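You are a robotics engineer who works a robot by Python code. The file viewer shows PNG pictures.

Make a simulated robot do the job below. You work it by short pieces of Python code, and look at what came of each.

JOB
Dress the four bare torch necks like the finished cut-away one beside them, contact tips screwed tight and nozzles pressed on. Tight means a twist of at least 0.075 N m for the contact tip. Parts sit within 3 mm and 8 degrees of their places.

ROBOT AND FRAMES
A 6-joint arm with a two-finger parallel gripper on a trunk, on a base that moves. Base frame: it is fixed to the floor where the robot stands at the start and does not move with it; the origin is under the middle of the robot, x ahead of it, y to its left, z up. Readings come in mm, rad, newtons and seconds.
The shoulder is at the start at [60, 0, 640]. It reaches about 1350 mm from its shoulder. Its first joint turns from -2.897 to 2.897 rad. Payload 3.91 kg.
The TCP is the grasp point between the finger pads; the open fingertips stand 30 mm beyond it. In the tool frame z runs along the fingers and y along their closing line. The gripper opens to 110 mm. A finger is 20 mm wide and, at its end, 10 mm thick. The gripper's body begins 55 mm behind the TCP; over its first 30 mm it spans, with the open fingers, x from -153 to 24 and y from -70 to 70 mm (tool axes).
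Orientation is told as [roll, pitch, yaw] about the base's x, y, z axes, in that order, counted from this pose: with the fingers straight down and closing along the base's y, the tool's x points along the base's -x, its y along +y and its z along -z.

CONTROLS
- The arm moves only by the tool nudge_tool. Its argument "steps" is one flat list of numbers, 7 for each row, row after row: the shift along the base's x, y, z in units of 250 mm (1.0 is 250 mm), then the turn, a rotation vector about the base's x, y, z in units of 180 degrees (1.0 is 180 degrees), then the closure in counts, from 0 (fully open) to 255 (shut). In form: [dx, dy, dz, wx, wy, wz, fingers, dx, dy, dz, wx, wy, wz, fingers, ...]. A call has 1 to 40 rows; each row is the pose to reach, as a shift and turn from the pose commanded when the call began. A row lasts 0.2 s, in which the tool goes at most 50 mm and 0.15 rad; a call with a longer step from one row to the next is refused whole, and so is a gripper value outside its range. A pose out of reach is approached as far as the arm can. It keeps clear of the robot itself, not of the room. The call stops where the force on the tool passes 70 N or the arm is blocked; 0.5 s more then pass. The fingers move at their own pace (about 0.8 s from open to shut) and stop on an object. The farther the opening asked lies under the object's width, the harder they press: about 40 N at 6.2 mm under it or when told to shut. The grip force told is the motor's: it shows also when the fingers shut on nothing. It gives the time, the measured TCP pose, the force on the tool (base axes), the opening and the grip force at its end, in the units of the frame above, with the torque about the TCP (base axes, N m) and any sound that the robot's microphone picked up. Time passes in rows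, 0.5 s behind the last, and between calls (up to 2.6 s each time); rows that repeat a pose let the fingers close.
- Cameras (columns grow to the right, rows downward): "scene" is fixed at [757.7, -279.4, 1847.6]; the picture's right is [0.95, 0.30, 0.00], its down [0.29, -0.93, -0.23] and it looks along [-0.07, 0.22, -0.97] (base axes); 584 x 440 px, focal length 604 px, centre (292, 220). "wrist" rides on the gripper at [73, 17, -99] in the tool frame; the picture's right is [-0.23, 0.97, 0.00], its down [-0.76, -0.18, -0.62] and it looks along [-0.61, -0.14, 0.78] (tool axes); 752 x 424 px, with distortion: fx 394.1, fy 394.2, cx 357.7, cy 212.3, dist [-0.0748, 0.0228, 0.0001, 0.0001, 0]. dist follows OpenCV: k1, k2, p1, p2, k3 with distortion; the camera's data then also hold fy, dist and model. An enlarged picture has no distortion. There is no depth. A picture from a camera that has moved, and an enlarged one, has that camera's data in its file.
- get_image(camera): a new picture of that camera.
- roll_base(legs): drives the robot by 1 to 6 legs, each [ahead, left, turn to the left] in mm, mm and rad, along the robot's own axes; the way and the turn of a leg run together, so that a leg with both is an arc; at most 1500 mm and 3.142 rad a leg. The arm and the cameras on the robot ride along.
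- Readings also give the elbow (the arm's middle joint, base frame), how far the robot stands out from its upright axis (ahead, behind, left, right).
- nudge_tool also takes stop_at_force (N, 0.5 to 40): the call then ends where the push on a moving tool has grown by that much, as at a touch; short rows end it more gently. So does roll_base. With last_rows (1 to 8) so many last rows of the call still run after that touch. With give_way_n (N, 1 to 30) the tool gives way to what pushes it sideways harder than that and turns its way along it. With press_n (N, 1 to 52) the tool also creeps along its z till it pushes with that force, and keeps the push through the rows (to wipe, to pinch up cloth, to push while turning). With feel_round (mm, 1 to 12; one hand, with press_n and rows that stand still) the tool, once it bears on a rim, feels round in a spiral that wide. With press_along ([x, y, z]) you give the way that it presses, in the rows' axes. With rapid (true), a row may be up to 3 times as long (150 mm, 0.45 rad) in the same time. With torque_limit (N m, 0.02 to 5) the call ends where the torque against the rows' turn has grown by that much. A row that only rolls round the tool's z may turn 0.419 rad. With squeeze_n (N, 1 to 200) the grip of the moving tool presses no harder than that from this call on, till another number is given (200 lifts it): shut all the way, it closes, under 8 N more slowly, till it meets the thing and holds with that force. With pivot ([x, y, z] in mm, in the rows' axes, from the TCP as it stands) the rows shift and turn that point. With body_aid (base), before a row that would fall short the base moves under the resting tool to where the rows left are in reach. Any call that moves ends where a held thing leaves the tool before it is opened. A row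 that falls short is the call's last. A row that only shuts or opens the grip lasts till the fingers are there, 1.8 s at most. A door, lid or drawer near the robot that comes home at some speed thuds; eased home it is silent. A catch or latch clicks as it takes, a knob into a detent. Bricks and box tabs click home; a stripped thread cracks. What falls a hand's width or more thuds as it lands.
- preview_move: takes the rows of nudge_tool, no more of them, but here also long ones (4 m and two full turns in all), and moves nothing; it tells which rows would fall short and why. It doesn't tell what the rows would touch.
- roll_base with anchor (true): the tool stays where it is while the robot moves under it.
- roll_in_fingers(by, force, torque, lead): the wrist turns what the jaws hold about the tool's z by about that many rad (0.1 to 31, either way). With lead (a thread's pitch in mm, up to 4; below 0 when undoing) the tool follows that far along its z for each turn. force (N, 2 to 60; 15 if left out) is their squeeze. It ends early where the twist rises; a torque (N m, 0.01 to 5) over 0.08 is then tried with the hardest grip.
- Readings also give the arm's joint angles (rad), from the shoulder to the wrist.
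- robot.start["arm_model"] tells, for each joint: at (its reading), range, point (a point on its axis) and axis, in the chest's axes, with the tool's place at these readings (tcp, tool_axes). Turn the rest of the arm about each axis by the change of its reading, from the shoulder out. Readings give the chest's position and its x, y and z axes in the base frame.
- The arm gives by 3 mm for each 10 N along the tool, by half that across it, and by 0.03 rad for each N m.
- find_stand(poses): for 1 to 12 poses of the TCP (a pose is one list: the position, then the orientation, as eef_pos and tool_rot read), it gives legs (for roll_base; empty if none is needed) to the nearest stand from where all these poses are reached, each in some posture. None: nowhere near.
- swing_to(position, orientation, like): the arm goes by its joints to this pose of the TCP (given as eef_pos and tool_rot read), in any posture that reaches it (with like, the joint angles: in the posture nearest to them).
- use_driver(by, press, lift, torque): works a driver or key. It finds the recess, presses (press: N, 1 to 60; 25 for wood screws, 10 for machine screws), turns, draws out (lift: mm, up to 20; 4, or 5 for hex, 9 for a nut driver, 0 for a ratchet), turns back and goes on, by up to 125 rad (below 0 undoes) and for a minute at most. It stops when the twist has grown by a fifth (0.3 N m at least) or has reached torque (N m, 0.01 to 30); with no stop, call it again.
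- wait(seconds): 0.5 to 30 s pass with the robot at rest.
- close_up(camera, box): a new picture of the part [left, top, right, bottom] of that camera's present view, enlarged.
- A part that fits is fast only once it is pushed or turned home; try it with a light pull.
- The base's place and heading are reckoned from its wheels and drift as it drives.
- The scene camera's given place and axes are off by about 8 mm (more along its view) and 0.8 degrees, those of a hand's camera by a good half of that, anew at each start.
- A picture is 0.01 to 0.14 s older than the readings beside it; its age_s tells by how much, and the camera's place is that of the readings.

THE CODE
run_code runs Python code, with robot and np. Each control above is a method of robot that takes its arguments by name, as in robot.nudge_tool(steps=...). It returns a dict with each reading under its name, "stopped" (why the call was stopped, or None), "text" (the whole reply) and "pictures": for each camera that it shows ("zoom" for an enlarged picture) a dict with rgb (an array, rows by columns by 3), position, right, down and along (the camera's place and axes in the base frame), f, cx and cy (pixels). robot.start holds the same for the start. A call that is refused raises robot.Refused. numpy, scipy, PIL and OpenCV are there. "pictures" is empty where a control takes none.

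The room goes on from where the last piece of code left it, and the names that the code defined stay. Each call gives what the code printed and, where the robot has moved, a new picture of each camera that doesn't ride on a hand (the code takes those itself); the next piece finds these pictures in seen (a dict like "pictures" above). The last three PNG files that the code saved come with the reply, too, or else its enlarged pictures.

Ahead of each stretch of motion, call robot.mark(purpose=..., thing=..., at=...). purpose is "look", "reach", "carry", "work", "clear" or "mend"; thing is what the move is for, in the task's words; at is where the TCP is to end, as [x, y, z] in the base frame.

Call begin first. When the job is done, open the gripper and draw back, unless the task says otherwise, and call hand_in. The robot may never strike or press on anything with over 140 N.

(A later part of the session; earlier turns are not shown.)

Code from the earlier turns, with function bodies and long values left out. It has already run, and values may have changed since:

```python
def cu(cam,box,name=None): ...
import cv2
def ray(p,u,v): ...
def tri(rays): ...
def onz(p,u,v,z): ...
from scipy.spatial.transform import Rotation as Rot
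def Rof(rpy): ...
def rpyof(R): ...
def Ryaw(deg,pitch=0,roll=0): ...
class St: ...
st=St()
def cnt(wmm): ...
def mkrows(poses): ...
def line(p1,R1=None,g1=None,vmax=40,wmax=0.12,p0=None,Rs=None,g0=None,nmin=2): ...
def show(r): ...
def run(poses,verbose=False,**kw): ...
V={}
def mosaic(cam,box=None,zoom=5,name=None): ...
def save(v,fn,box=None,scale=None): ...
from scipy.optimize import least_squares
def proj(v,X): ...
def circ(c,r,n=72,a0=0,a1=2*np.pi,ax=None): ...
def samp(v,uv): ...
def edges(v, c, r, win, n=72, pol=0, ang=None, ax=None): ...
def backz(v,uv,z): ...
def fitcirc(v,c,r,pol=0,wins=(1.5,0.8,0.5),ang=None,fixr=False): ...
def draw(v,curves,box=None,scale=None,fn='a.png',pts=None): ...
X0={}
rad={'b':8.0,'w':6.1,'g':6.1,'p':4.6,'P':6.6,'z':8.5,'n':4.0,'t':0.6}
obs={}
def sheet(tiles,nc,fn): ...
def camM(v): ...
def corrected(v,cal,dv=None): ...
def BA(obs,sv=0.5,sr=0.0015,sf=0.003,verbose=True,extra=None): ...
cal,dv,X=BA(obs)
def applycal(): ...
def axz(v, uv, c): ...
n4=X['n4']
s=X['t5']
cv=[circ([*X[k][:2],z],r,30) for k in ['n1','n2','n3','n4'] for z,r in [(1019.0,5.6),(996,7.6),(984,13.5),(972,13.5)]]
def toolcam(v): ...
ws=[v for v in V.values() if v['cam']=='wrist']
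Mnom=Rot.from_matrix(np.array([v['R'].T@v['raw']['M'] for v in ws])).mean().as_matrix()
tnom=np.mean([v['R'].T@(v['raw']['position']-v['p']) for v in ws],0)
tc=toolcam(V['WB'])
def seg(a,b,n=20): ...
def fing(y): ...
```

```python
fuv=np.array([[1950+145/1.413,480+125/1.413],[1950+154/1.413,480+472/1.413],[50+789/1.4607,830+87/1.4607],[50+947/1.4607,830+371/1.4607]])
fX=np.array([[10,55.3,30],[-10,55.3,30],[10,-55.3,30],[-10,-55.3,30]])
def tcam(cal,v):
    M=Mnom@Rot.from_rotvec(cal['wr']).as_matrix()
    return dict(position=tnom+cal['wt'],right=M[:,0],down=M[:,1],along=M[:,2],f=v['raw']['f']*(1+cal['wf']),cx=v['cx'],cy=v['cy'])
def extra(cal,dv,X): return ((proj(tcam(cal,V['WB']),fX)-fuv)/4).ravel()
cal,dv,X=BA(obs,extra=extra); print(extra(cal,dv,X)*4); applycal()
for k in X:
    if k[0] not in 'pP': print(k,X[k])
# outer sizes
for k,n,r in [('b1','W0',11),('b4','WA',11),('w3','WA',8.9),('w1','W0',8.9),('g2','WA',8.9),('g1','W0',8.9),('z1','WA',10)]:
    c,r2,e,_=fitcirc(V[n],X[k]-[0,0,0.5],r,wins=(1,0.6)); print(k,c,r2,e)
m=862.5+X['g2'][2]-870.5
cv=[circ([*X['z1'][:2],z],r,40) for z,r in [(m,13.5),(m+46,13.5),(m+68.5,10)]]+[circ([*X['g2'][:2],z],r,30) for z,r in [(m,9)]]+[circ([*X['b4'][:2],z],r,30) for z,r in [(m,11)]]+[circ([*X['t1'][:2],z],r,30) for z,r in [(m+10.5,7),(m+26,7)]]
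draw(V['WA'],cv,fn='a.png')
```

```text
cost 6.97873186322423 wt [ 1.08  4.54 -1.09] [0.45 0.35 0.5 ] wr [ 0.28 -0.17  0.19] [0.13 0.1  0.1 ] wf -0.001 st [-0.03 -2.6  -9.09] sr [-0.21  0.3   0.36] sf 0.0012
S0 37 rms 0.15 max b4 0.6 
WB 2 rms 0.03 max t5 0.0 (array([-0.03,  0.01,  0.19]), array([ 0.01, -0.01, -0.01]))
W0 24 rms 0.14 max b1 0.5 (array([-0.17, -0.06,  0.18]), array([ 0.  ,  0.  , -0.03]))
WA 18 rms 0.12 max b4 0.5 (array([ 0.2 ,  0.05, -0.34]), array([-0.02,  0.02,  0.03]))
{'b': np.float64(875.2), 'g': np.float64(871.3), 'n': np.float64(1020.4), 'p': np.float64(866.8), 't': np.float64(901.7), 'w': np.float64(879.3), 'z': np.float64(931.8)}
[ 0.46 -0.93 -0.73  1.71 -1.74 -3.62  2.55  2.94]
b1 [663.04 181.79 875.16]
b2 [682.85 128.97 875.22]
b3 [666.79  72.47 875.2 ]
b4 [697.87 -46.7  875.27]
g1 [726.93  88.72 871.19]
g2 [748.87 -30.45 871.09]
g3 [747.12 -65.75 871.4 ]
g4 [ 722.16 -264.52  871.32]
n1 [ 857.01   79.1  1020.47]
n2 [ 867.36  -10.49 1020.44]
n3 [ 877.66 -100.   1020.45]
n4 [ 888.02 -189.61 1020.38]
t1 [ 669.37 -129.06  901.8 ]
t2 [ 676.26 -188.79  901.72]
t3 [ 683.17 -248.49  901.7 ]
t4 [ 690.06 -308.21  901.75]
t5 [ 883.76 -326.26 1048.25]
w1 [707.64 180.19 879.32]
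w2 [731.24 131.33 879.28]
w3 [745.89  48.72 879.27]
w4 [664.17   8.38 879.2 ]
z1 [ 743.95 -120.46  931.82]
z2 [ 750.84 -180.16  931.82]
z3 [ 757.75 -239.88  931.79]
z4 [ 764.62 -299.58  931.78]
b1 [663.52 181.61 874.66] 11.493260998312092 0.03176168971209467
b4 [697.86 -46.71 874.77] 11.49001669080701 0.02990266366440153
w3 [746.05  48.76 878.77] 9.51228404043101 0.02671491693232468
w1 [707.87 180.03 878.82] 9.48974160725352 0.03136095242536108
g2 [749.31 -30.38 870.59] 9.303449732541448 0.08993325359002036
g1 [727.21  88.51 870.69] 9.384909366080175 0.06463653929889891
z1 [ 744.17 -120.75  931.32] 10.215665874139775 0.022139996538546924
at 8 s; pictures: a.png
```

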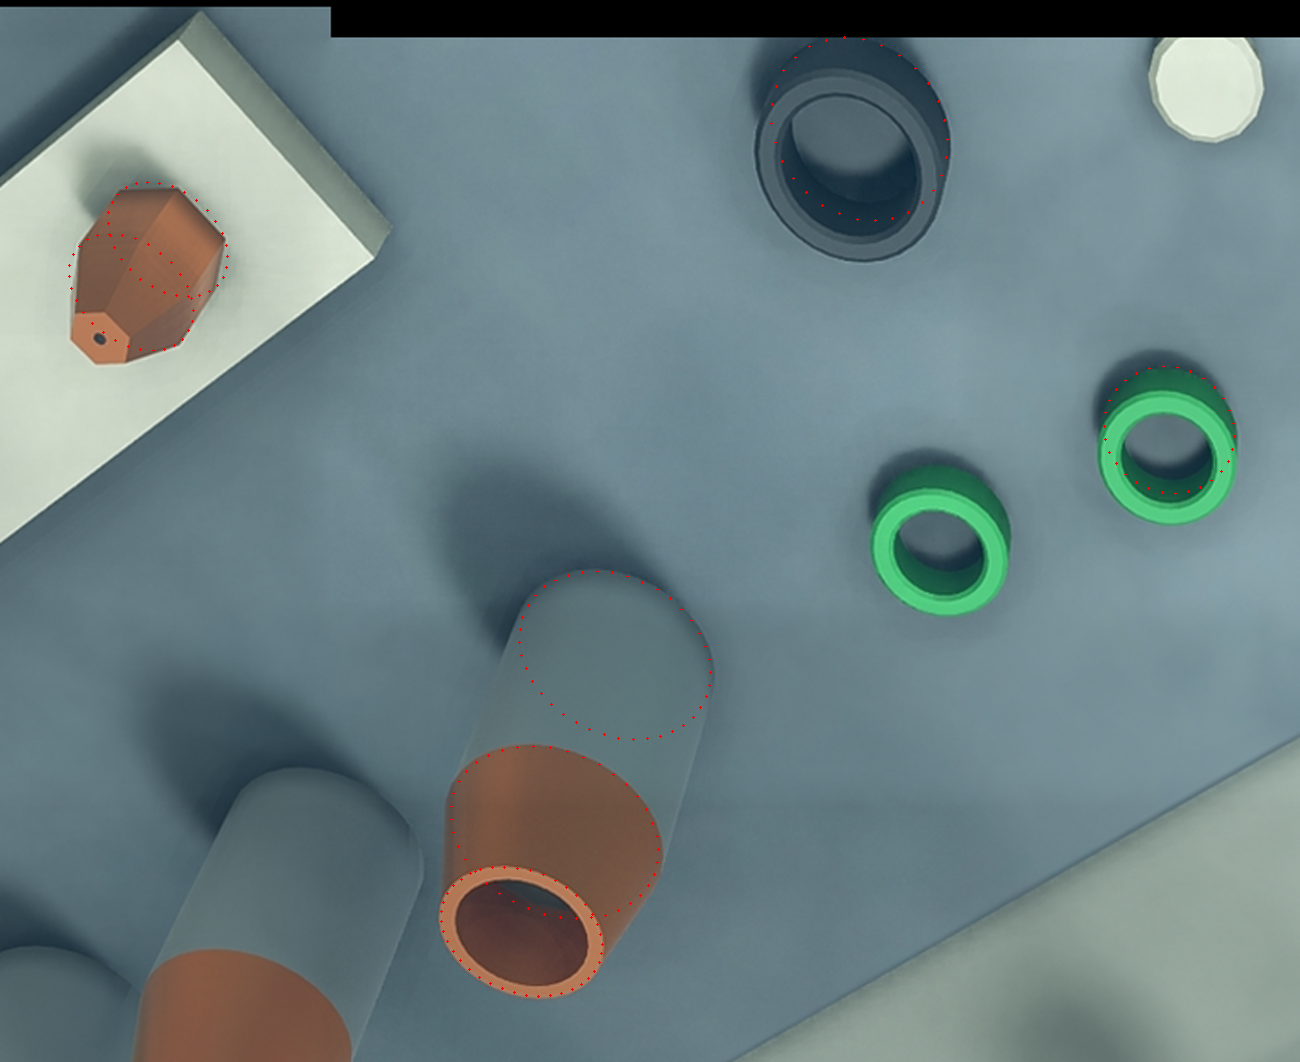

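```python
MAT=863.3
hold=[onz(V['S0'],u/0.59778,v_/0.59778,873.8) for u,v_ in [(176,678),(241,689),(147,1184),(78,1171)]]; print(np.array(hold))
YAW=-83.4; RW=Ryaw(YAW)
OB={}
for k,x in X.items():
    r={'b':11.5,'w':9.5,'g':9.5,'p':5,'P':7,'z':14,'t':7,'n':6}[k[0]]
    if k=='t5': OB['sample']=(x[0],x[1],14,1053); OB['sampleb']=(x[0]+15,x[1]-10,62,905); continue
    OB[k]=(x[0],x[1],r,x[2])
    if k[0]=='n': OB['f'+k[1]]=(x[0],x[1],14,984); OB['r'+k[1]]=(x[0]+25,x[1],30,960)
def boxpts(x0,x1,y0,y1,z0,z1,d=5):
    g=[np.linspace(a,b,max(2,int(abs(b-a)/d)+1)) for a,b in((x0,x1),(y0,y1),(z0,z1))]
    P=np.stack(np.meshgrid(*g,indexing='ij'),-1); m=np.ones(P.shape[:3],bool); m[1:-1,1:-1,1:-1]=False
    return P[m]
BODY=np.concatenate([boxpts(-153,24,-70,70,-55,-85,8),boxpts(-153,35,-75,75,-85,-150,10),boxpts(40,100,-30,65,-80,-130,8)])
def fingpts(w_):
    return np.concatenate([boxpts(-10,10,s*w_/2,s*(w_/2+10),8,30,2.5) for s in(1,-1)]+[boxpts(-13,13,s*w_/2,s*(w_/2+18),-55,8,4) for s in(1,-1)])
def clear(poses,skip=(),w_=None):
    best={'body':(1e9,),'fing':(1e9,)}
    for i,(p,R,g) in enumerate(poses):
        ww=110*(1-g/255) if w_ is None else w_
        for nm,P in(('body',BODY),('fing',fingpts(ww))):
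            Q=P@R.T+p
            for k,(x,y,r,zt) in OB.items():
                if k in skip: continue
                a=np.hypot(Q[:,0]-x,Q[:,1]-y)-r; b=Q[:,2]-zt
                d=np.where((a<0)&(b<0),np.maximum(a,b),np.hypot(np.maximum(a,0),np.maximum(b,0))).min()
                if d<best[nm][0]: best[nm]=(round(float(d),1),k,i)
    return best
def bez(ctrl,R1=None,g1=None,vmax=42,wmax=0.12,rs=(0,1),gs=0,Rs=None,g0=None,nmin=4):
    Rs=st.R if Rs is None else Rs; g0=st.g if g0 is None else g0
    R1=Rs if R1 is None else R1; g1=g0 if g1 is None else g1
    C=np.array(ctrl,float); u=np.linspace(0,1,400); from math import comb
    n=len(C)-1; P=sum(comb(n,i)*(u**i*(1-u)**(n-i))[:,None]*C[i] for i in range(n+1))
    L=np.concatenate([[0],np.cumsum(np.linalg.norm(np.diff(P,axis=0),axis=1))])
    rv=Rot.from_matrix(R1@Rs.T).as_rotvec()
    N=int(max(nmin,np.ceil(1.5*L[-1]/vmax)))
    while True:
        out=[]
        for i in range(1,N+1):
            t=i/N; s=3*t*t-2*t**3
            a=np.clip((t-rs[0])/(rs[1]-rs[0]),0,1); a=3*a*a-2*a**3
            out.append((np.array([np.interp(s*L[-1],L,P[:,j]) for j in range(3)]),Rot.from_rotvec(rv*a).as_matrix()@Rs,g1 if t>gs else g0))
        Rl=[Rs]+[o[1] for o in out]
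        if max(np.linalg.norm(Rot.from_matrix(b@a.T).as_rotvec()) for a,b in zip(Rl,Rl[1:]))<=wmax: return out
        N+=1
up=lambda h:np.array([0,0,h],float)
hv=np.array([*X['b4'][:2],X['b4'][2]+22+30])
rows=bez([st.p,st.p+[-70,70,10],hv+up(110),hv],RW,cnt(35),rs=(0,0.8),gs=0.15)
print(len(rows),clear(rows)); print(robot.preview_move(steps=mkrows(rows))['text'])
for k,w_,zt in [('b1',35,869),('b2',35,869),('b3',35,869),('b4',35,869),('w1',31,869),('w2',31,869),('w3',31,869),('w4',31,869),('g1',31,865.3),('g2',31,865.3),('g3',31,865.3),('g4',31,865.3)]:
    print(k,clear([(np.array([*X[k][:2],zt+30]),RW,cnt(w_))],skip=[k]))
```

```text
[[ 652.39 -111.06  873.8 ]
 [ 682.06 -107.32  873.8 ]
 [ 707.64 -326.04  873.8 ]
 [ 677.58 -329.52  873.8 ]]
18 {'body': (50.5, 'z2', 17), 'fing': (22.8, 'b4', 17)}
every row is in reach
b1 {'body': (74.7, 'w1', 0), 'fing': (2.2, 'p1', 0)}
b2 {'body': (74.7, 'w2', 0), 'fing': (2.2, 'P5', 0)}
b3 {'body': (40.2, 'z1', 0), 'fing': (5.7, 'p7', 0)}
b4 {'body': (22.2, 'z2', 0), 'fing': (14.6, 'g3', 0)}
w1 {'body': (47.9, 'f1', 0), 'fing': (2.2, 'P2', 0)}
w2 {'body': (30.0, 'f1', 0), 'fing': (2.2, 'p6', 0)}
w3 {'body': (22.2, 'z1', 0), 'fing': (2.2, 'p9', 0)}
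w4 {'body': (22.2, 'z1', 0), 'fing': (4.2, 'p10', 0)}
g1 {'body': (39.2, 'f1', 0), 'fing': (12.6, 'P8', 0)}
g2 {'body': (18.5, 'z2', 0), 'fing': (14.2, 'b4', 0)}
g3 {'body': (18.5, 'z2', 0), 'fing': (13.5, 'b4', 0)}
g4 {'body': (18.5, 'z3', 0), 'fing': (-5.3, 'z3', 0)}
at 8 s; pictures: scene
```

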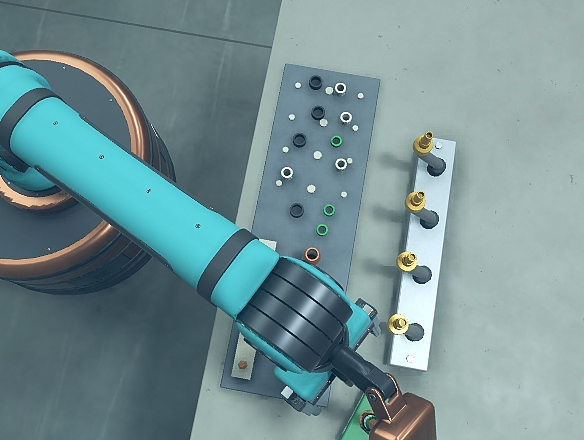

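```python
def mark(purpose,thing,at): robot.mark(purpose=purpose,thing=thing,at=[round(float(x),1) for x in at])
def wview(name,box=None,zoom=5):
    v=mosaic('wrist',box,zoom,name)
    v['raw']=dict(position=np.array(v['position'],float),M=camM(v),f=v['f'])
    U,_,Vt=np.linalg.svd(v['raw']['M']); v['R']=U@Vt@Mnom.T; v['p']=v['raw']['position']-v['R']@tnom
    v.update(corrected(v,cal)); return v
mark('reach','black insulator sleeve',[*X['b4'][:2],899])
r=run(rows)
v=wview('h_b4',[130,0,600,300],4); print('cmd',st.p,'cam-derived',v['p'],np.degrees(rpyof(v['R'])))
cv=[circ(X[k],rad[k[0]],30) for k in ['b4','g2','g3','z1','t1','t2','z2']]
draw(v,cv,box=[0,0,v['rgb'].shape[1],v['rgb'].shape[0]],fn='a.png')
```

```text
t 12.2 pos [696.9, -45.9, 927.3] rot [0.0, -0.002, -1.453] F [-0.3, -0.1, -0.1] M [0.02, 0.0, -0.01] w 35.1 gf 0.1 stop None
cmd [697.87 -46.7  927.27] cam-derived [696.15 -46.19 927.24] [ -0.06   0.05 -83.32]
at 12 s; pictures: scene, a.png
```

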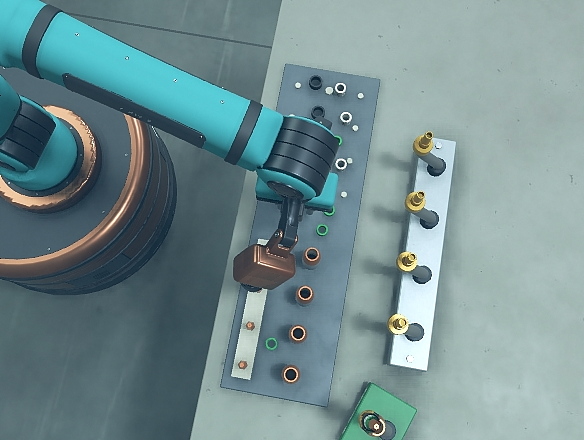

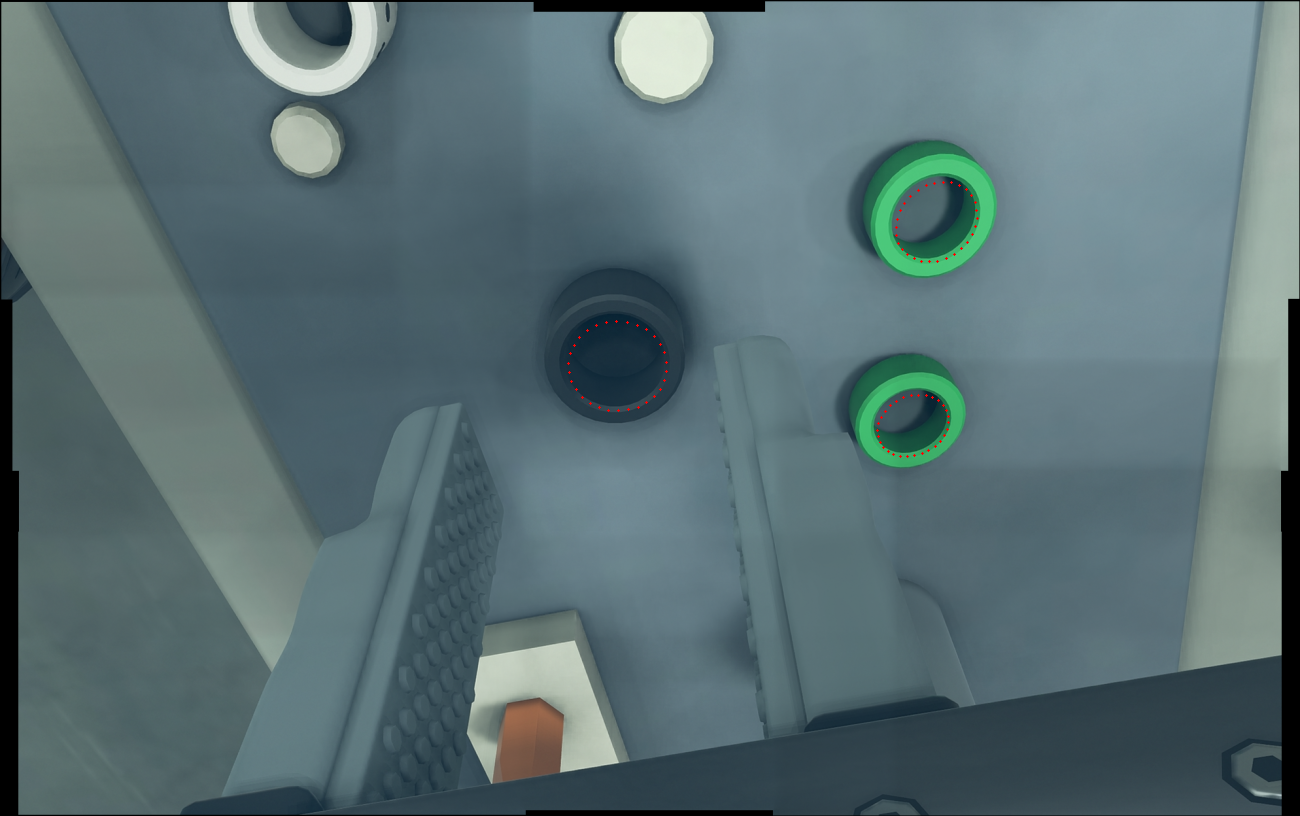

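```python
rad.update(b=8.2,p=4.9,P=6.8,z=8.05,n=4.3)
def addobs(name,keys,win0=1.6):
    v=V[name]; tl=[]
    for k in keys:
        if k[0]=='t': c2,r2,e,pts=fitcirc(v,X[k],0.6,pol=1,wins=(0.55,0.4))
        else: c2,r2,e,pts=fitcirc(v,X[k],rad[k[0]],pol=-1 if k[0] in 'pP' else 1,wins=(win0,0.6,0.35))
        obs[(name,k)]=dict(uv=proj(v,c2)[0],c=c2,r=r2,e=e,sg=2.0 if k[0] in 'bpP' else 1.0); print(k,c2-X[k],round(r2,2),round(e,3))
        im=draw(v,[circ(c2,r2,36)],fn=None); tl.append(cv2.resize(im,(330,330),interpolation=cv2.INTER_AREA))
    sheet(tl,4,'c.png')
addobs('h_b4',['b4','g2','g3','p10'])
tc=toolcam(V['h_b4'])
draw(tc,fing(17.85)+fing(-17.85),fn='a.png',box=[560,470,1300,900],scale=1.8)
```

```text
b4 [-0.48  1.33  0.  ] 8.42 0.058
g2 [-0.56  1.    0.  ] 6.43 0.064
g3 [-0.53  1.15  0.  ] 6.34 0.058
p10 [-0.17  0.73  0.  ] 5.1 0.028
at 12 s; pictures: c.png, a.png
```

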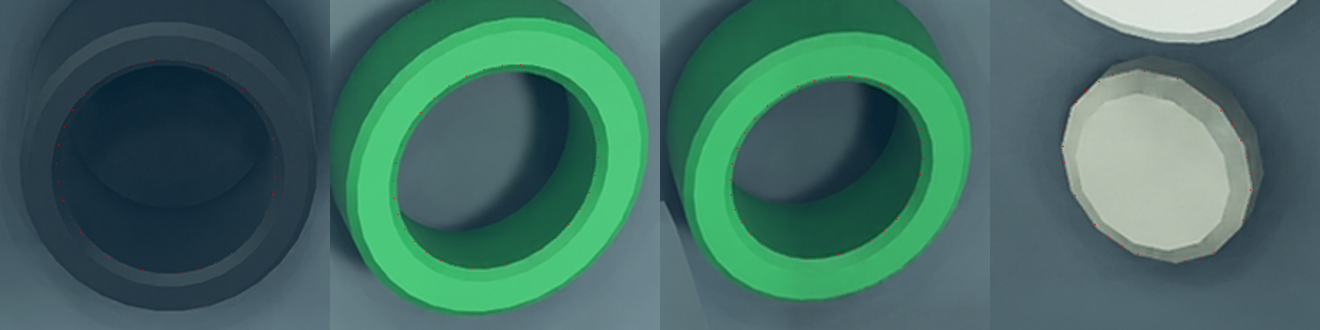

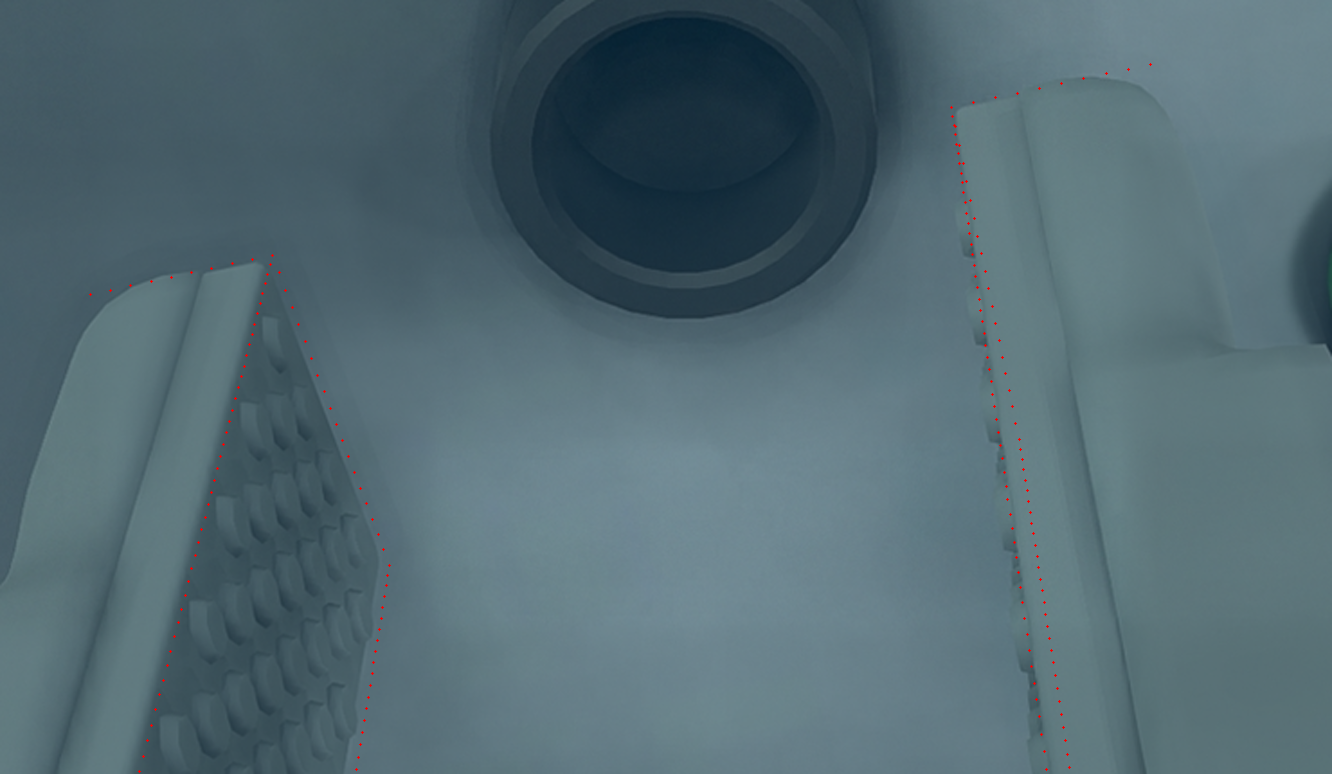

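```python
from matplotlib.path import Path as MPath
```

```text
Traceback (most recent call last):
  File "code21", line 2, in <module>
    from matplotlib.path import Path as MPath
ModuleNotFoundError: No module named 'matplotlib'
at 12 s; pictures: none, as the robot has not moved
```

```python
def inpoly(P,r,z):
    ins=np.zeros(r.shape,bool); n=len(P)
    for i in range(n):
        (r1,z1),(r2,z2)=P[i],P[(i+1)%n]
        if z1==z2: continue
        ins^=((z1>z)!=(z2>z))&(r<(r2-r1)*(z-z1)/(z2-z1)+r1)
    return ins
def ringprof(R,r,h,co,ci): return [(r+ci,0),(R-co,0),(R,-co),(R,-h+co),(R-co,-h),(r+ci,-h),(r,-h+ci),(r,-ci)]
def neckprof(rb,rs,c,hs,rt,hf,rf,cf,hb): return [(rb,0),(rs-c,0),(rs,-c),(rs,-hs),(rt-c,-hs),(rt,-hs-c),(rt,-hf),(rf-cf,-hf),(rf,-hf-cf),(rf,-hb),(-1,-hb),(-1,-10),(rb,-10)]
def nozprof(ri,ro,R,hc,h): return [(ri,0),(ro,0),(R,-hc),(R,-h),(11.5,-h),(11.5,-hc)]
MOD={'b':[ringprof,[11.5,8.2,12,0.7,0.7]],'w':[ringprof,[9.5,6.15,16,0.7,0.7]],'g':[ringprof,[9.5,6.15,8,0.7,0.7]],'n':[neckprof,[4.3,5.8,0.7,25,7.8,37,14,0.5,49.5]],'z':[nozprof,[8.05,10.2,13.8,22.5,68.5]]}
def axm(t): return Rot.from_rotvec([t[0],t[1],0]).as_matrix()
def modelpts(kind,par,c,A,cam,n=60):
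    P=MOD[kind][0](*par); t=np.linspace(0,2*np.pi,n,endpoint=False); Q=[];T=[];I=[]
    o=A.T@(cam-c)
    for i,(r,z) in enumerate(P):
        if r<=0 or (kind=='n' and i>9) or (kind=='z' and i>3): continue
        Q.append(np.stack([r*np.cos(t),r*np.sin(t),z+0*t],-1)); T.append(np.stack([-np.sin(t),np.cos(t),0*t],-1)); I+=[i]*n
    for i in range(len(P)-1):
        (r1,z1),(r2,z2)=P[i],P[i+1]
        if z1-z2>4 and r1>0 and r2>=r1:
            s=np.linspace(0.1,0.9,int((z1-z2)/1.2)); k=(r2-r1)/(z2-z1)
            re=r1+k*(o[2]-z1); a0=np.arctan2(o[1],o[0]); da=np.arccos(np.clip(re/np.hypot(o[0],o[1]),-1,1))
            for sg in(1,-1):
                a=a0+sg*da; rr=r1+s*(r2-r1)
                Q.append(np.stack([rr*np.cos(a),rr*np.sin(a),z1+s*(z2-z1)],-1)); tt=np.array([(r2-r1)*np.cos(a),(r2-r1)*np.sin(a),z2-z1]); T.append(np.tile(tt/np.linalg.norm(tt),(len(s),1))); I+=[100+i]*len(s)
    return np.concatenate(Q)@A.T+c,np.concatenate(T)@A.T,np.array(I)
def visible(Q,cam,solids,v=None,w_=None):
    D=cam-Q; D/=np.linalg.norm(D,axis=1)[:,None]
    s=np.concatenate([np.arange(0.25,4,0.25),np.arange(4,130,1.0)])
    Pm=Q[:,None,:]+D[:,None,:]*s[None,:,None]; vis=np.ones(len(Q),bool)
    for kind,par,c,A,infl in solids:
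        L=(Pm-c)@A; r=np.hypot(L[...,0],L[...,1]); P=MOD[kind][0](*par)
        if infl>0: m=inpoly(P,r-infl,L[...,2])|inpoly(P,r,L[...,2]+infl)|inpoly(P,r,L[...,2]-infl)
        else: m=inpoly(P,r+0.04,L[...,2])&inpoly(P,r-0.04,L[...,2])
        vis&=~m.any(1)
    if v is not None and v['cam']=='wrist':
        L=(Pm-v['p'])@v['R']; ay=np.abs(L[...,1])
        m=(np.abs(L[...,0])<11+np.clip(30-L[...,2],0,90)*0.06)&(L[...,2]<31)&(ay>w_/2-0.3)&(ay<w_/2+np.where(L[...,2]>8,11,19))
        m|=(L[...,0]<25.5)&(L[...,2]<-54)&(ay<70)
        vis&=~m.any(1)
    return vis
def fitmodel(v,kind,c,free='xy',par=None,pfree=(),others=(),w_=None,grid=1.6,tilt=(0,0),wins=(0.35,0.25,0.18),use=None,zprior=None):
    par=np.array(MOD[kind][1] if par is None else par,float); c=np.array(c,float); cam=np.array(v['position']); tilt=np.array(tilt,float)
    w_=v.get('w',110) if w_ is None else w_
    pxmm=v['f']/np.linalg.norm(c-cam); H,W_=v['rgb'].shape[:2]
    def geo(c,tilt,par):
        Q,T,I=modelpts(kind,par,c,axm(tilt),cam); uv=proj(v,Q); d=proj(v,Q+0.01*T)-uv; d/=np.linalg.norm(d,axis=1)[:,None]
        return Q,uv,np.stack([-d[:,1],d[:,0]],-1),I
    def mask(c,tilt,par):
        Q,uv,N,I=geo(c,tilt,par); m=visible(Q,cam,[(kind,par,c,axm(tilt),0)]+list(others),v,w_)
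        m&=(uv[:,0]>15)&(uv[:,1]>15)&(uv[:,0]<W_-15)&(uv[:,1]<H-15)
        if use is not None: m&=np.isin(I,use)
        return m
    def lg(uv): return np.log(samp(v,uv)+25)
    if grid>0:
        m=mask(c,tilt,par); Q,uv,N,I=geo(c,tilt,par); Q,N=Q[m],N[m]; best=(-1,None)
        g=np.arange(-grid,grid+1e-6,0.12); S=np.array([[a,b,0] for a in g for b in g])
        uv=proj(v,(Q[None]+S[:,None]).reshape(-1,3)).reshape(len(S),-1,2)
        sc=np.minimum(np.linalg.norm(lg(uv+1.5*N)-lg(uv-1.5*N),axis=-1),0.25).mean(1); c=c+S[np.argmax(sc)]
    c0=c.copy()
    for win in wins:
        m=mask(c,tilt,par); Q,uv,N,I=geo(c,tilt,par)
        dr=np.linspace(-win,win,25)*max(pxmm,8); U=uv[m][:,None,:]+N[m][:,None,:]*dr[None,:,None]
        Im=samp(v,U); g=np.linalg.norm(np.gradient(Im,axis=1),axis=-1)/(dr[1]-dr[0])
        k=np.argmax(g,1); ok=(k>0)&(k<24); k=np.clip(k,1,23); i=np.arange(len(k))
        a,b,cc=g[i,k-1],g[i,k],g[i,k+1]; off=np.clip(0.5*(a-cc)/(a-2*b+cc-1e-9),-.5,.5)
        tgt=uv[m]+N[m]*(dr[k]+off*(dr[1]-dr[0]))[:,None]; wg=ok*np.clip(b/(Im[i,k].mean(-1)+25)/0.06,0,1)
        def un(x):
            c2=c.copy(); t2=tilt.copy(); p2=par.copy(); j=0
            for ch,ix in(('x',0),('y',1),('z',2)):
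                if ch in free: c2[ix]+=x[j]; j+=1
            if 't' in free: t2=t2+x[j:j+2]*0.05; j+=2
            for q in pfree: p2[q]+=x[j]; j+=1
            return c2,t2,p2
        def res(x):
            c2,t2,p2=un(x); Q2,_,_=modelpts(kind,p2,c2,axm(t2),cam)
            if len(Q2)!=len(m): return np.ones(m.sum()+len(x)+1)
            e=((proj(v,Q2[m])-tgt)*N[m]).sum(1)/pxmm*wg
            return np.concatenate([e,x*0.01,[0 if zprior is None else (c2[2]-zprior[0])*zprior[1]]])
        nx=sum(ch in free for ch in 'xyz')+2*('t' in free)+len(pfree)
        s=least_squares(res,np.zeros(nx),loss='cauchy',f_scale=0.05,diff_step=None); c,tilt,par=un(s.x)
    m=mask(c,tilt,par); Q,_,_,I=geo(c,tilt,par); e=np.abs(s.fun[:len(wg)][wg>0.5])
    return dict(c=c,tilt=tilt,par=par,Q=Q[m],err=float(np.median(e)) if len(e) else 9,n=len(e),kind=kind)
def pr(nm,f): print(nm,f['c'],'tilt',np.degrees(f['tilt']),'par',f['par'],'err %.3f n %d'%(f['err'],f['n']))
v=V['h_b4']; v['w']=35
fb=fitmodel(v,'b',X['b4'],pfree=range(5),wins=(.4,.3,.25,.18)); pr('b4',fb)
fg=fitmodel(v,'g',X['g2'],pfree=range(5),wins=(.4,.3,.25,.18)); pr('g2',fg)
fg3=fitmodel(v,'g',X['g3'],pfree=range(5),wins=(.4,.3,.25,.18)); pr('g3',fg3)
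draw(v,[fb['Q'],fg['Q']],fn='a.png')
fn_=fitmodel(V['WB'],'n',X['n4'],pfree=range(9),wins=(.7,.5,.4,.3,.2,.15),grid=0); pr('n4',fn_); draw(V['WB'],[fn_['Q']],fn='b.png')
fw=fitmodel(V['WA'],'w',X['w3'],pfree=range(5),wins=(.4,.3,.25,.18)); pr('w3',fw)
fz=fitmodel(V['WA'],'z',X['z1'],pfree=range(5),wins=(.6,.4,.3,.25,.18)); pr('z1',fz); draw(V['WA'],[fz['Q'],fw['Q']],fn='c.png')
```

```text
b4 [697.43 -45.94 875.27] tilt [0. 0.] par [11.45  8.26 12.05  0.7   0.7 ] err 0.020 n 258
g2 [748.5  -29.9  871.09] tilt [0. 0.] par [9.47 6.27 8.04 0.6  0.6 ] err 0.017 n 305
g3 [746.72 -65.12 871.4 ] tilt [0. 0.] par [9.46 6.25 7.99 0.6  0.6 ] err 0.016 n 160
n4 [ 888.04 -189.61 1020.38] tilt [0. 0.] par [ 4.46  5.99  0.73 24.73  7.91 36.79 14.13  0.48 49.57] err 0.044 n 418
w3 [746.12  48.74 879.27] tilt [0. 0.] par [ 9.51  6.26 16.03  0.61  0.63] err 0.028 n 255
z1 [ 743.95 -120.41  931.82] tilt [0. 0.] par [ 8.25 10.19 14.2  21.91 67.87] err 0.040 n 266
at 12 s; pictures: a.png, b.png, c.png
```

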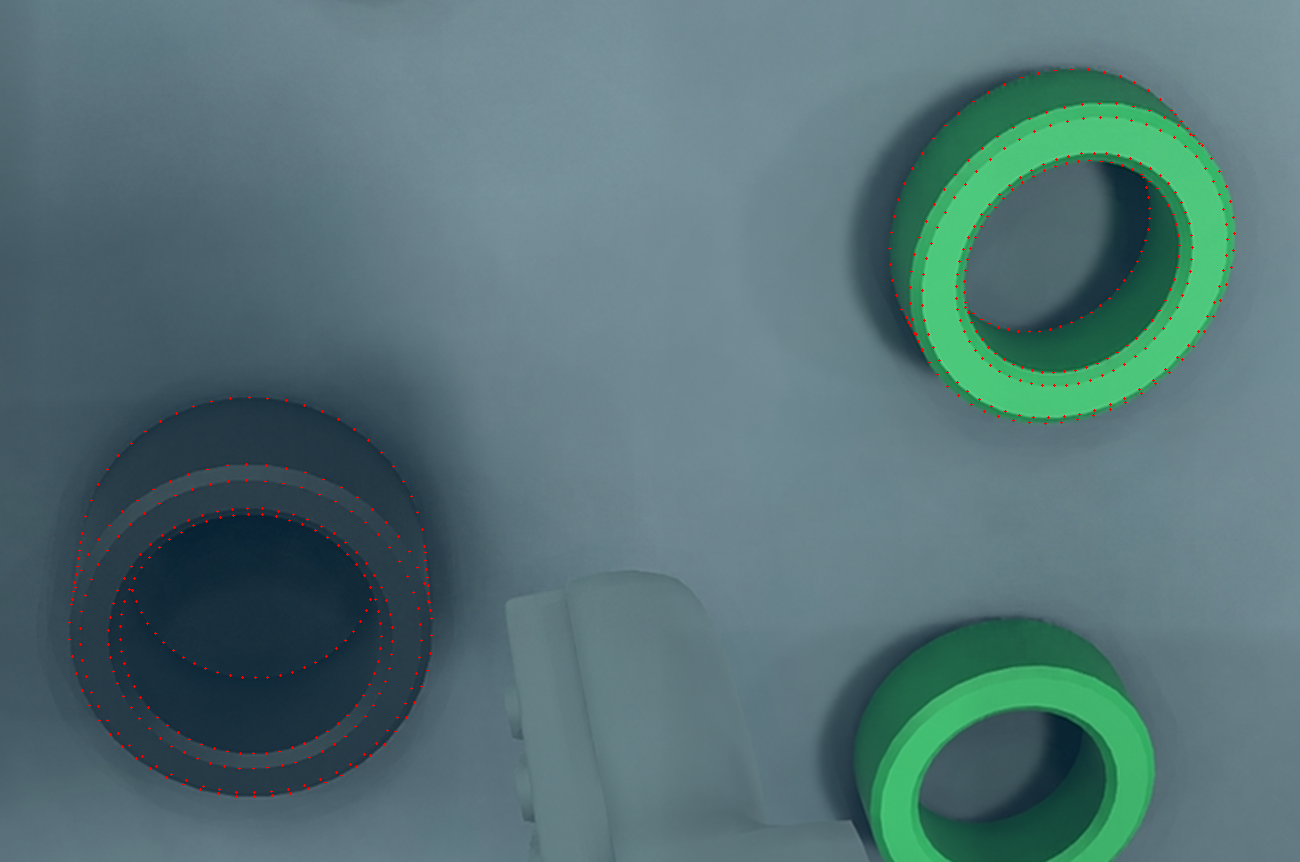

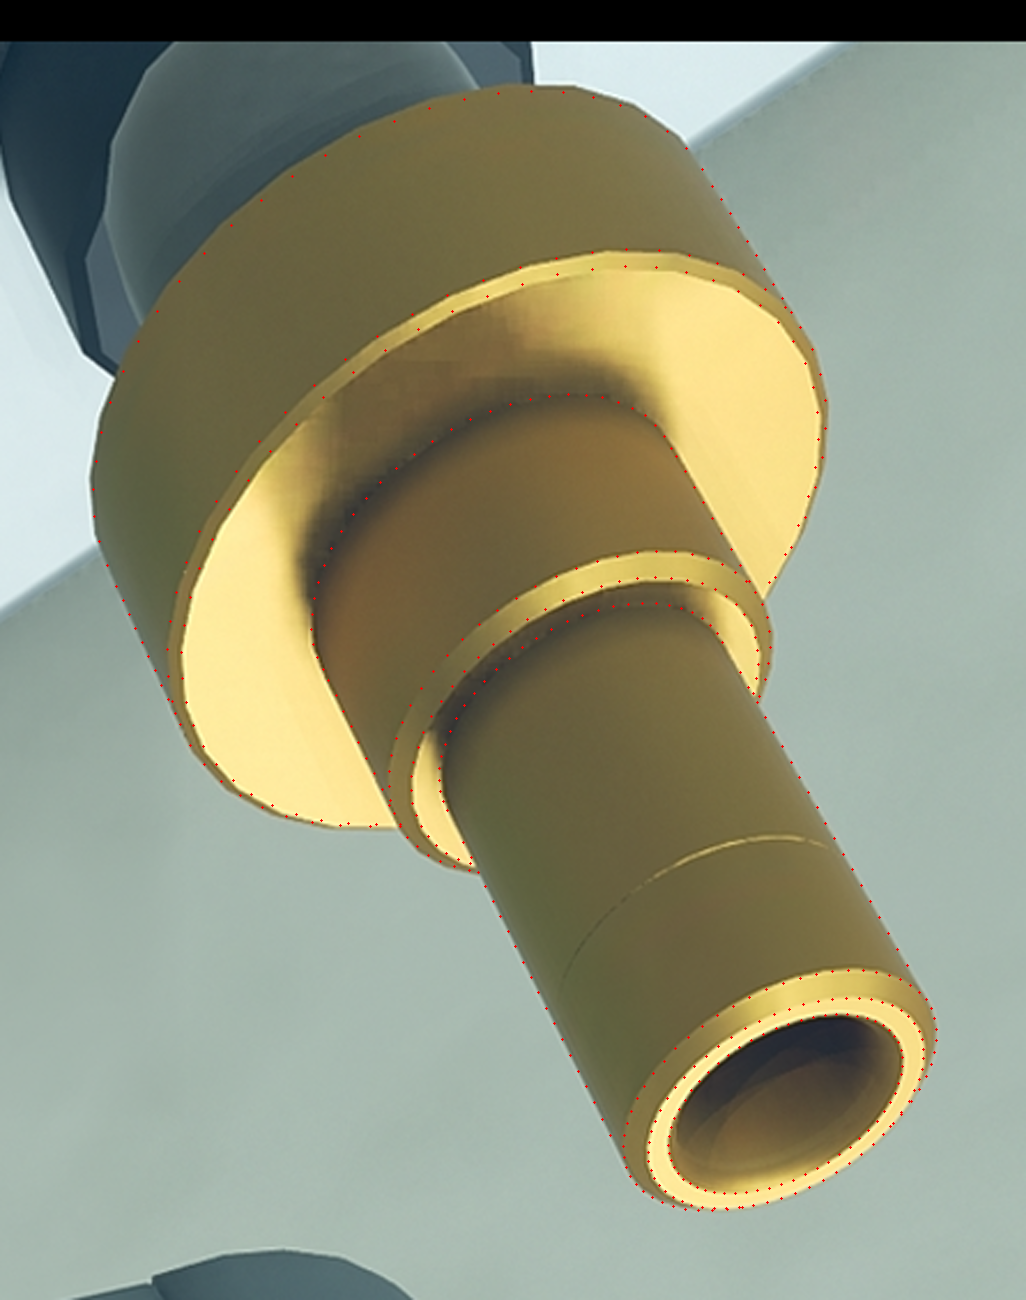

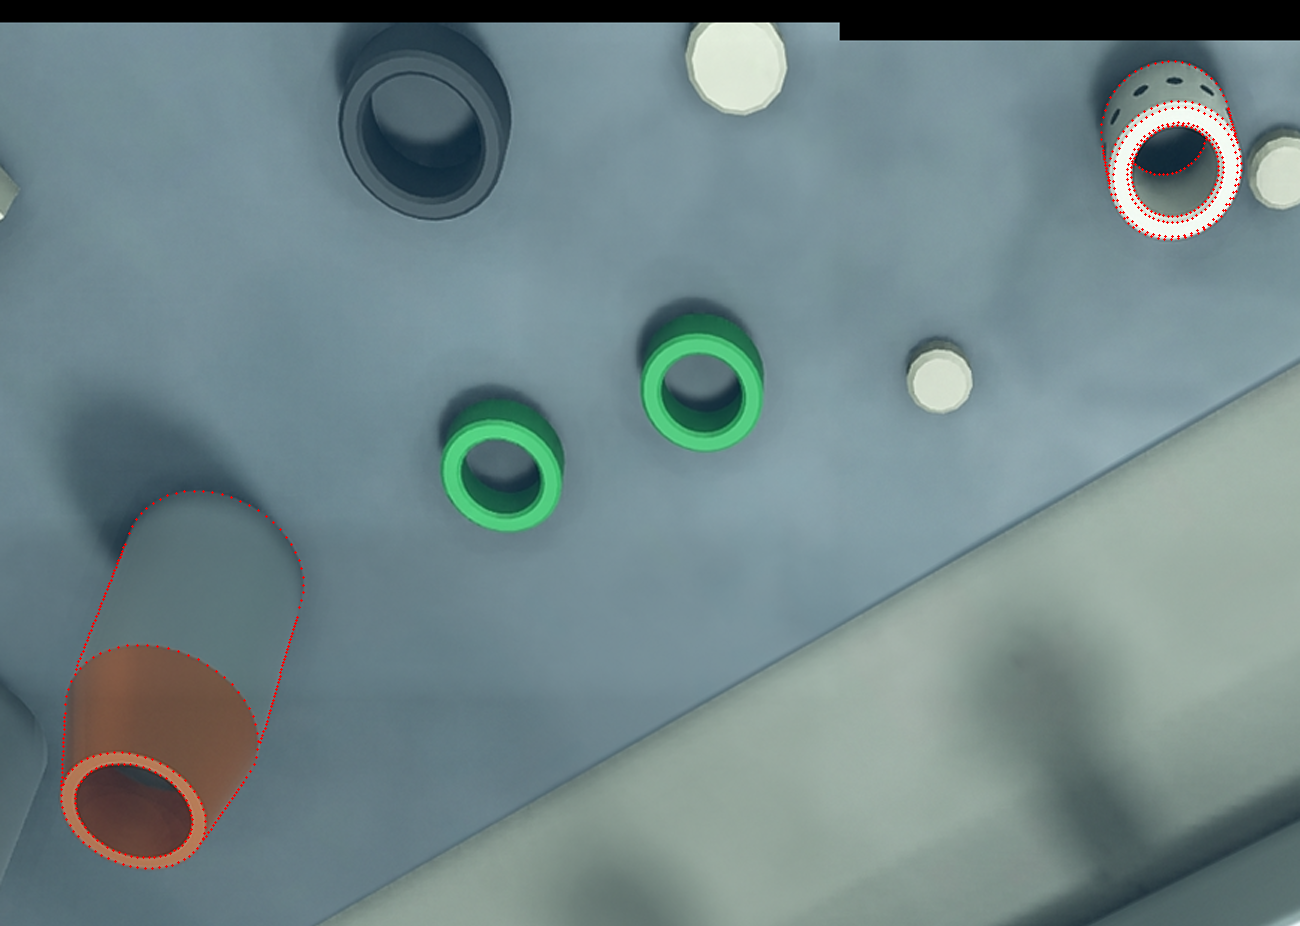

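```python
MOD['b'][1]=[11.46,8.27,12.0,0.7,0.7]; MOD['g'][1]=[9.47,6.27,8.0,0.6,0.6]; MOD['w'][1]=[9.48,6.27,16.0,0.6,0.6]
MOD['n'][1]=[4.46,5.98,0.72,24.75,7.92,36.8,14.14,0.48,49.6]; MOD['z'][1]=[8.25,10.19,14.18,22.0,68.0]
del obs[('h_b4','p10')]
for (n,k) in list(obs):
    if k[0] in 'bwgzn':
        v=V[n]; v.setdefault('w',110)
        f=fitmodel(v,k[0],X[k],grid=1.0 if n=='h_b4' else 0.5)
        obs[(n,k)].update(uv=proj(v,f['c'])[0],sg=0.5)
fuv2=np.array([[560+266/1.8,470+261/1.8],[560+380/1.8,470+555/1.8],[560+956/1.8,470+107/1.8]])
def extra(cal,dv,X):
    d=0.7; fX=np.array([[10,55+d,30],[-10,55+d,30],[10,-55-d,30],[-10,-55-d,30]]); fX2=np.array([[10,-17.5-d,30],[-10,-17.5-d,30],[10,17.5+d,30]])
    return np.concatenate([((proj(tcam(cal,V['WB']),fX)-fuv)/4).ravel(),((proj(tcam(cal,V['h_b4']),fX2)-fuv2)/3).ravel()])
cal,dv,X=BA(obs,extra=extra); print(extra(cal,dv,X)); applycal()
for k in ['b4','n1','n2','n3','n4']: print(k,X[k])
```

```text
cost 9.124109459417413 wt [ 1.5   4.62 -1.9 ] [0.39 0.3  0.45] wr [ 0.28 -0.14  0.2 ] [0.11 0.09 0.09] wf -0.0012 st [-0.79 -1.96 -8.77] sr [-0.22  0.32  0.36] sf 0.0013
h_b4 3 rms 0.04 max g3 0.1 (array([-0.09, -0.43,  0.32]), array([-0.02, -0.01, -0.02]))
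S0 37 rms 0.06 max n1 0.2 
WB 2 rms 0.01 max n4 0.0 (array([0.05, 0.09, 0.15]), array([ 0.01, -0.01, -0.  ]))
W0 24 rms 0.08 max t3 0.2 (array([-0.25,  0.19,  0.12]), array([ 0.  ,  0.02, -0.02]))
WA 18 rms 0.09 max t3 0.2 (array([ 0.3 ,  0.13, -0.65]), array([-0.01,  0.02,  0.03]))
{'b': np.float64(876.1), 'g': np.float64(872.1), 'n': np.float64(1021.0), 'p': np.float64(867.0), 't': np.float64(902.1), 'w': np.float64(880.1), 'z': np.float64(932.2)}
[ 0.08 -0.19 -0.24  0.09 -0.77 -0.78  0.15  0.57  0.1  -1.01  0.57  1.61 -0.29 -0.19]
b4 [697.47 -46.14 876.03]
n1 [ 856.63   79.59 1021.02]
n2 [ 866.95   -9.98 1021.02]
n3 [ 877.24  -99.48 1021.05]
n4 [ 887.62 -189.04 1020.97]
at 12 s; pictures: none, as the robot has not moved
```

```python
MAT=864.1
for k in X:
    if k in OB: OB[k]=(X[k][0],X[k][1],OB[k][2],X[k][2]+(1 if k[0] in 'pP' else 0))
def tview(name,P,marg=25,zoom=5):
    # wrist mosaic around given base-frame points
    p=np.array(st.last['eef_pos']); R=Rof(st.last['tool_rot']); M=R@Mnom
    c=dict(position=p+R@(tnom+cal['wt']),right=M[:,0],down=M[:,1],along=M[:,2],f=394.1,cx=357.7,cy=212.3)
    uv=proj(c,P); box=[max(0,uv[:,0].min()-marg),max(0,uv[:,1].min()-marg),min(752,uv[:,0].max()+marg),min(424,uv[:,1].max()+marg)]
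    W_,H_=752/zoom,424/zoom
    if box[2]-box[0]<W_: m=(box[0]+box[2])/2; box[0],box[2]=m-W_/2,m+W_/2
    if box[3]-box[1]<H_: m=max(H_/2,(box[1]+box[3])/2); box[1],box[3]=m-H_/2,m+H_/2
    v=wview(name,box,zoom); v['w']=st.last['grip_width']; return v
def cyl(c,r,h): return np.concatenate([circ(c,r,12),circ(np.array(c)-up(h),r,12)])
def totool(v,c): return v['R'].T@(np.array(c)-v['p'])
v=V['h_b4']; v.update(corrected(v,cal)); f=fitmodel(v,'b',X['b4'],free='xyz'); pr('free z',f)
f=fitmodel(v,'b',X['b4']); pr('fixed z',f)
d=f['c']+up(-12+3.5+30)-v['p']; print(d)
tg=st.p+d
rows=bez([st.p,st.p+d*[1,1,0.4],tg],vmax=12)
r=run(rows,stop_at_force=8)
r=run([(st.p,st.R,255)],squeeze_n=15,verbose=True)
v=tview('g_b4',cyl(X['b4'],14,12)); f=fitmodel(v,'b',X['b4']); pr('held',f); print(totool(v,f['c']),v['p'],st.p)
f2=fitmodel(v,'b',f['c'],free='xyzt',grid=0); pr('held',f2); print(totool(v,f2['c']))
draw(v,[f['Q']],fn='a.png',box=[0,0,v['rgb'].shape[1],v['rgb'].shape[0]])
```

```text
free z [697.57 -45.59 875.92] tilt [0. 0.] par [11.46  8.27 12.    0.7   0.7 ] err 0.018 n 258
fixed z [697.58 -45.54 876.03] tilt [0. 0.] par [11.46  8.27 12.    0.7   0.7 ] err 0.021 n 260
[  1.44   0.65 -29.72]
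t 13.8 pos [699.0, -47.2, 897.7] rot [-0.002, -0.002, -1.453] F [-0.5, -0.4, 0.2] M [0.02, 0.03, -0.02] w 35.1 gf 0.0 stop None
clock: 15.6
eef_pos: [698.7, -47.3, 898.0]
tool_rot: [0.0, 0.001, -1.454]
wrist_force: [-0.9, 0.3, 0.0]
mean force: [-0.18, 0.14, 0.08]
moment: [0.0, -0.01, 0.03]
grip_width: 21.9
grip_force: 11.7
joint angles: [0.073, 0.093, 0.0, 1.782, 0.002, 1.265, 1.381]
elbow: [162.4, -8.2, 1228.4]
joints allow a turn about the tool's z of: [1.571, -4.363]
robot x, y, heading: [-3.8, 0.7, -0.001]
stands out: [757.0, 305.0, 305.0, 305.0]
chest position: [62.0, -0.8, 639.4]
chest axes: [[1.0, 0.0, -0.0034], [0.0, 1.0, 0.0002], [0.0034, -0.0002, 1.0]]
held [699.28 -45.19 876.03] tilt [0. 0.] par [11.46  8.27 12.    0.7   0.7 ] err 0.066 n 99
[ 1.05 -0.73 22.29] [700.16 -46.21 898.31] [699.3  -46.06 897.56]
held [699.51 -44.49 877.33] tilt [ 0.31 -2.17] par [11.46  8.27 12.    0.7   0.7 ] err 0.047 n 129
[ 1.73 -0.41 20.99]
at 16 s; pictures: scene, a.png
```

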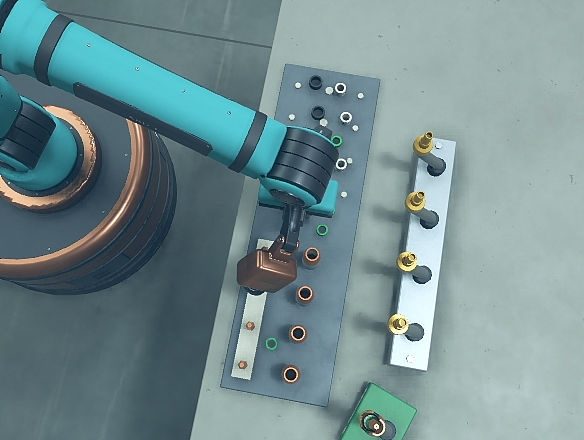

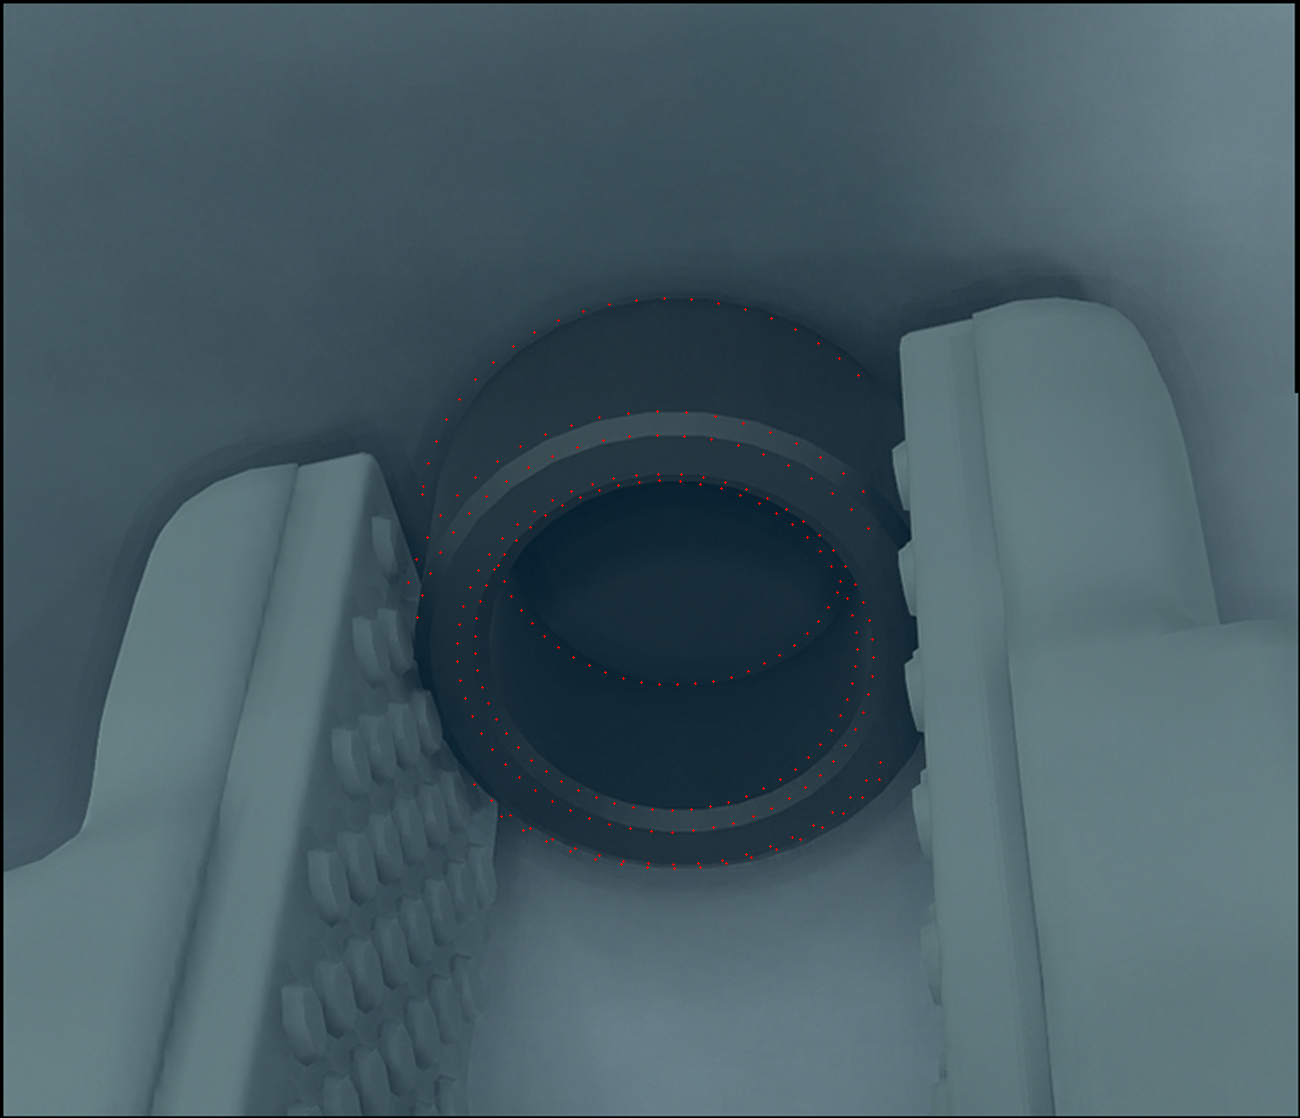

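```python
def fromtool(v,t): return v['p']+v['R']@np.array(t)
f=fitmodel(v,'b',fromtool(v,[1,0,22.3]),free='xyz',grid=2); pr('held',f); print(totool(v,f['c']))
f2=fitmodel(v,'b',f['c'],free='xyzt',grid=0); pr('held',f2); print(totool(v,f2['c']))
draw(v,[f2['Q']],fn='a.png')
```

```text
held [699.91 -45.25 876.02] tilt [0. 0.] par [11.46  8.27 12.    0.7   0.7 ] err 0.010 n 220
[ 0.91 -0.1  22.29]
held [699.92 -45.21 876.11] tilt [ 0.12 -0.06] par [11.46  8.27 12.    0.7   0.7 ] err 0.010 n 220
[ 0.96 -0.09 22.21]
at 16 s; pictures: a.png
```

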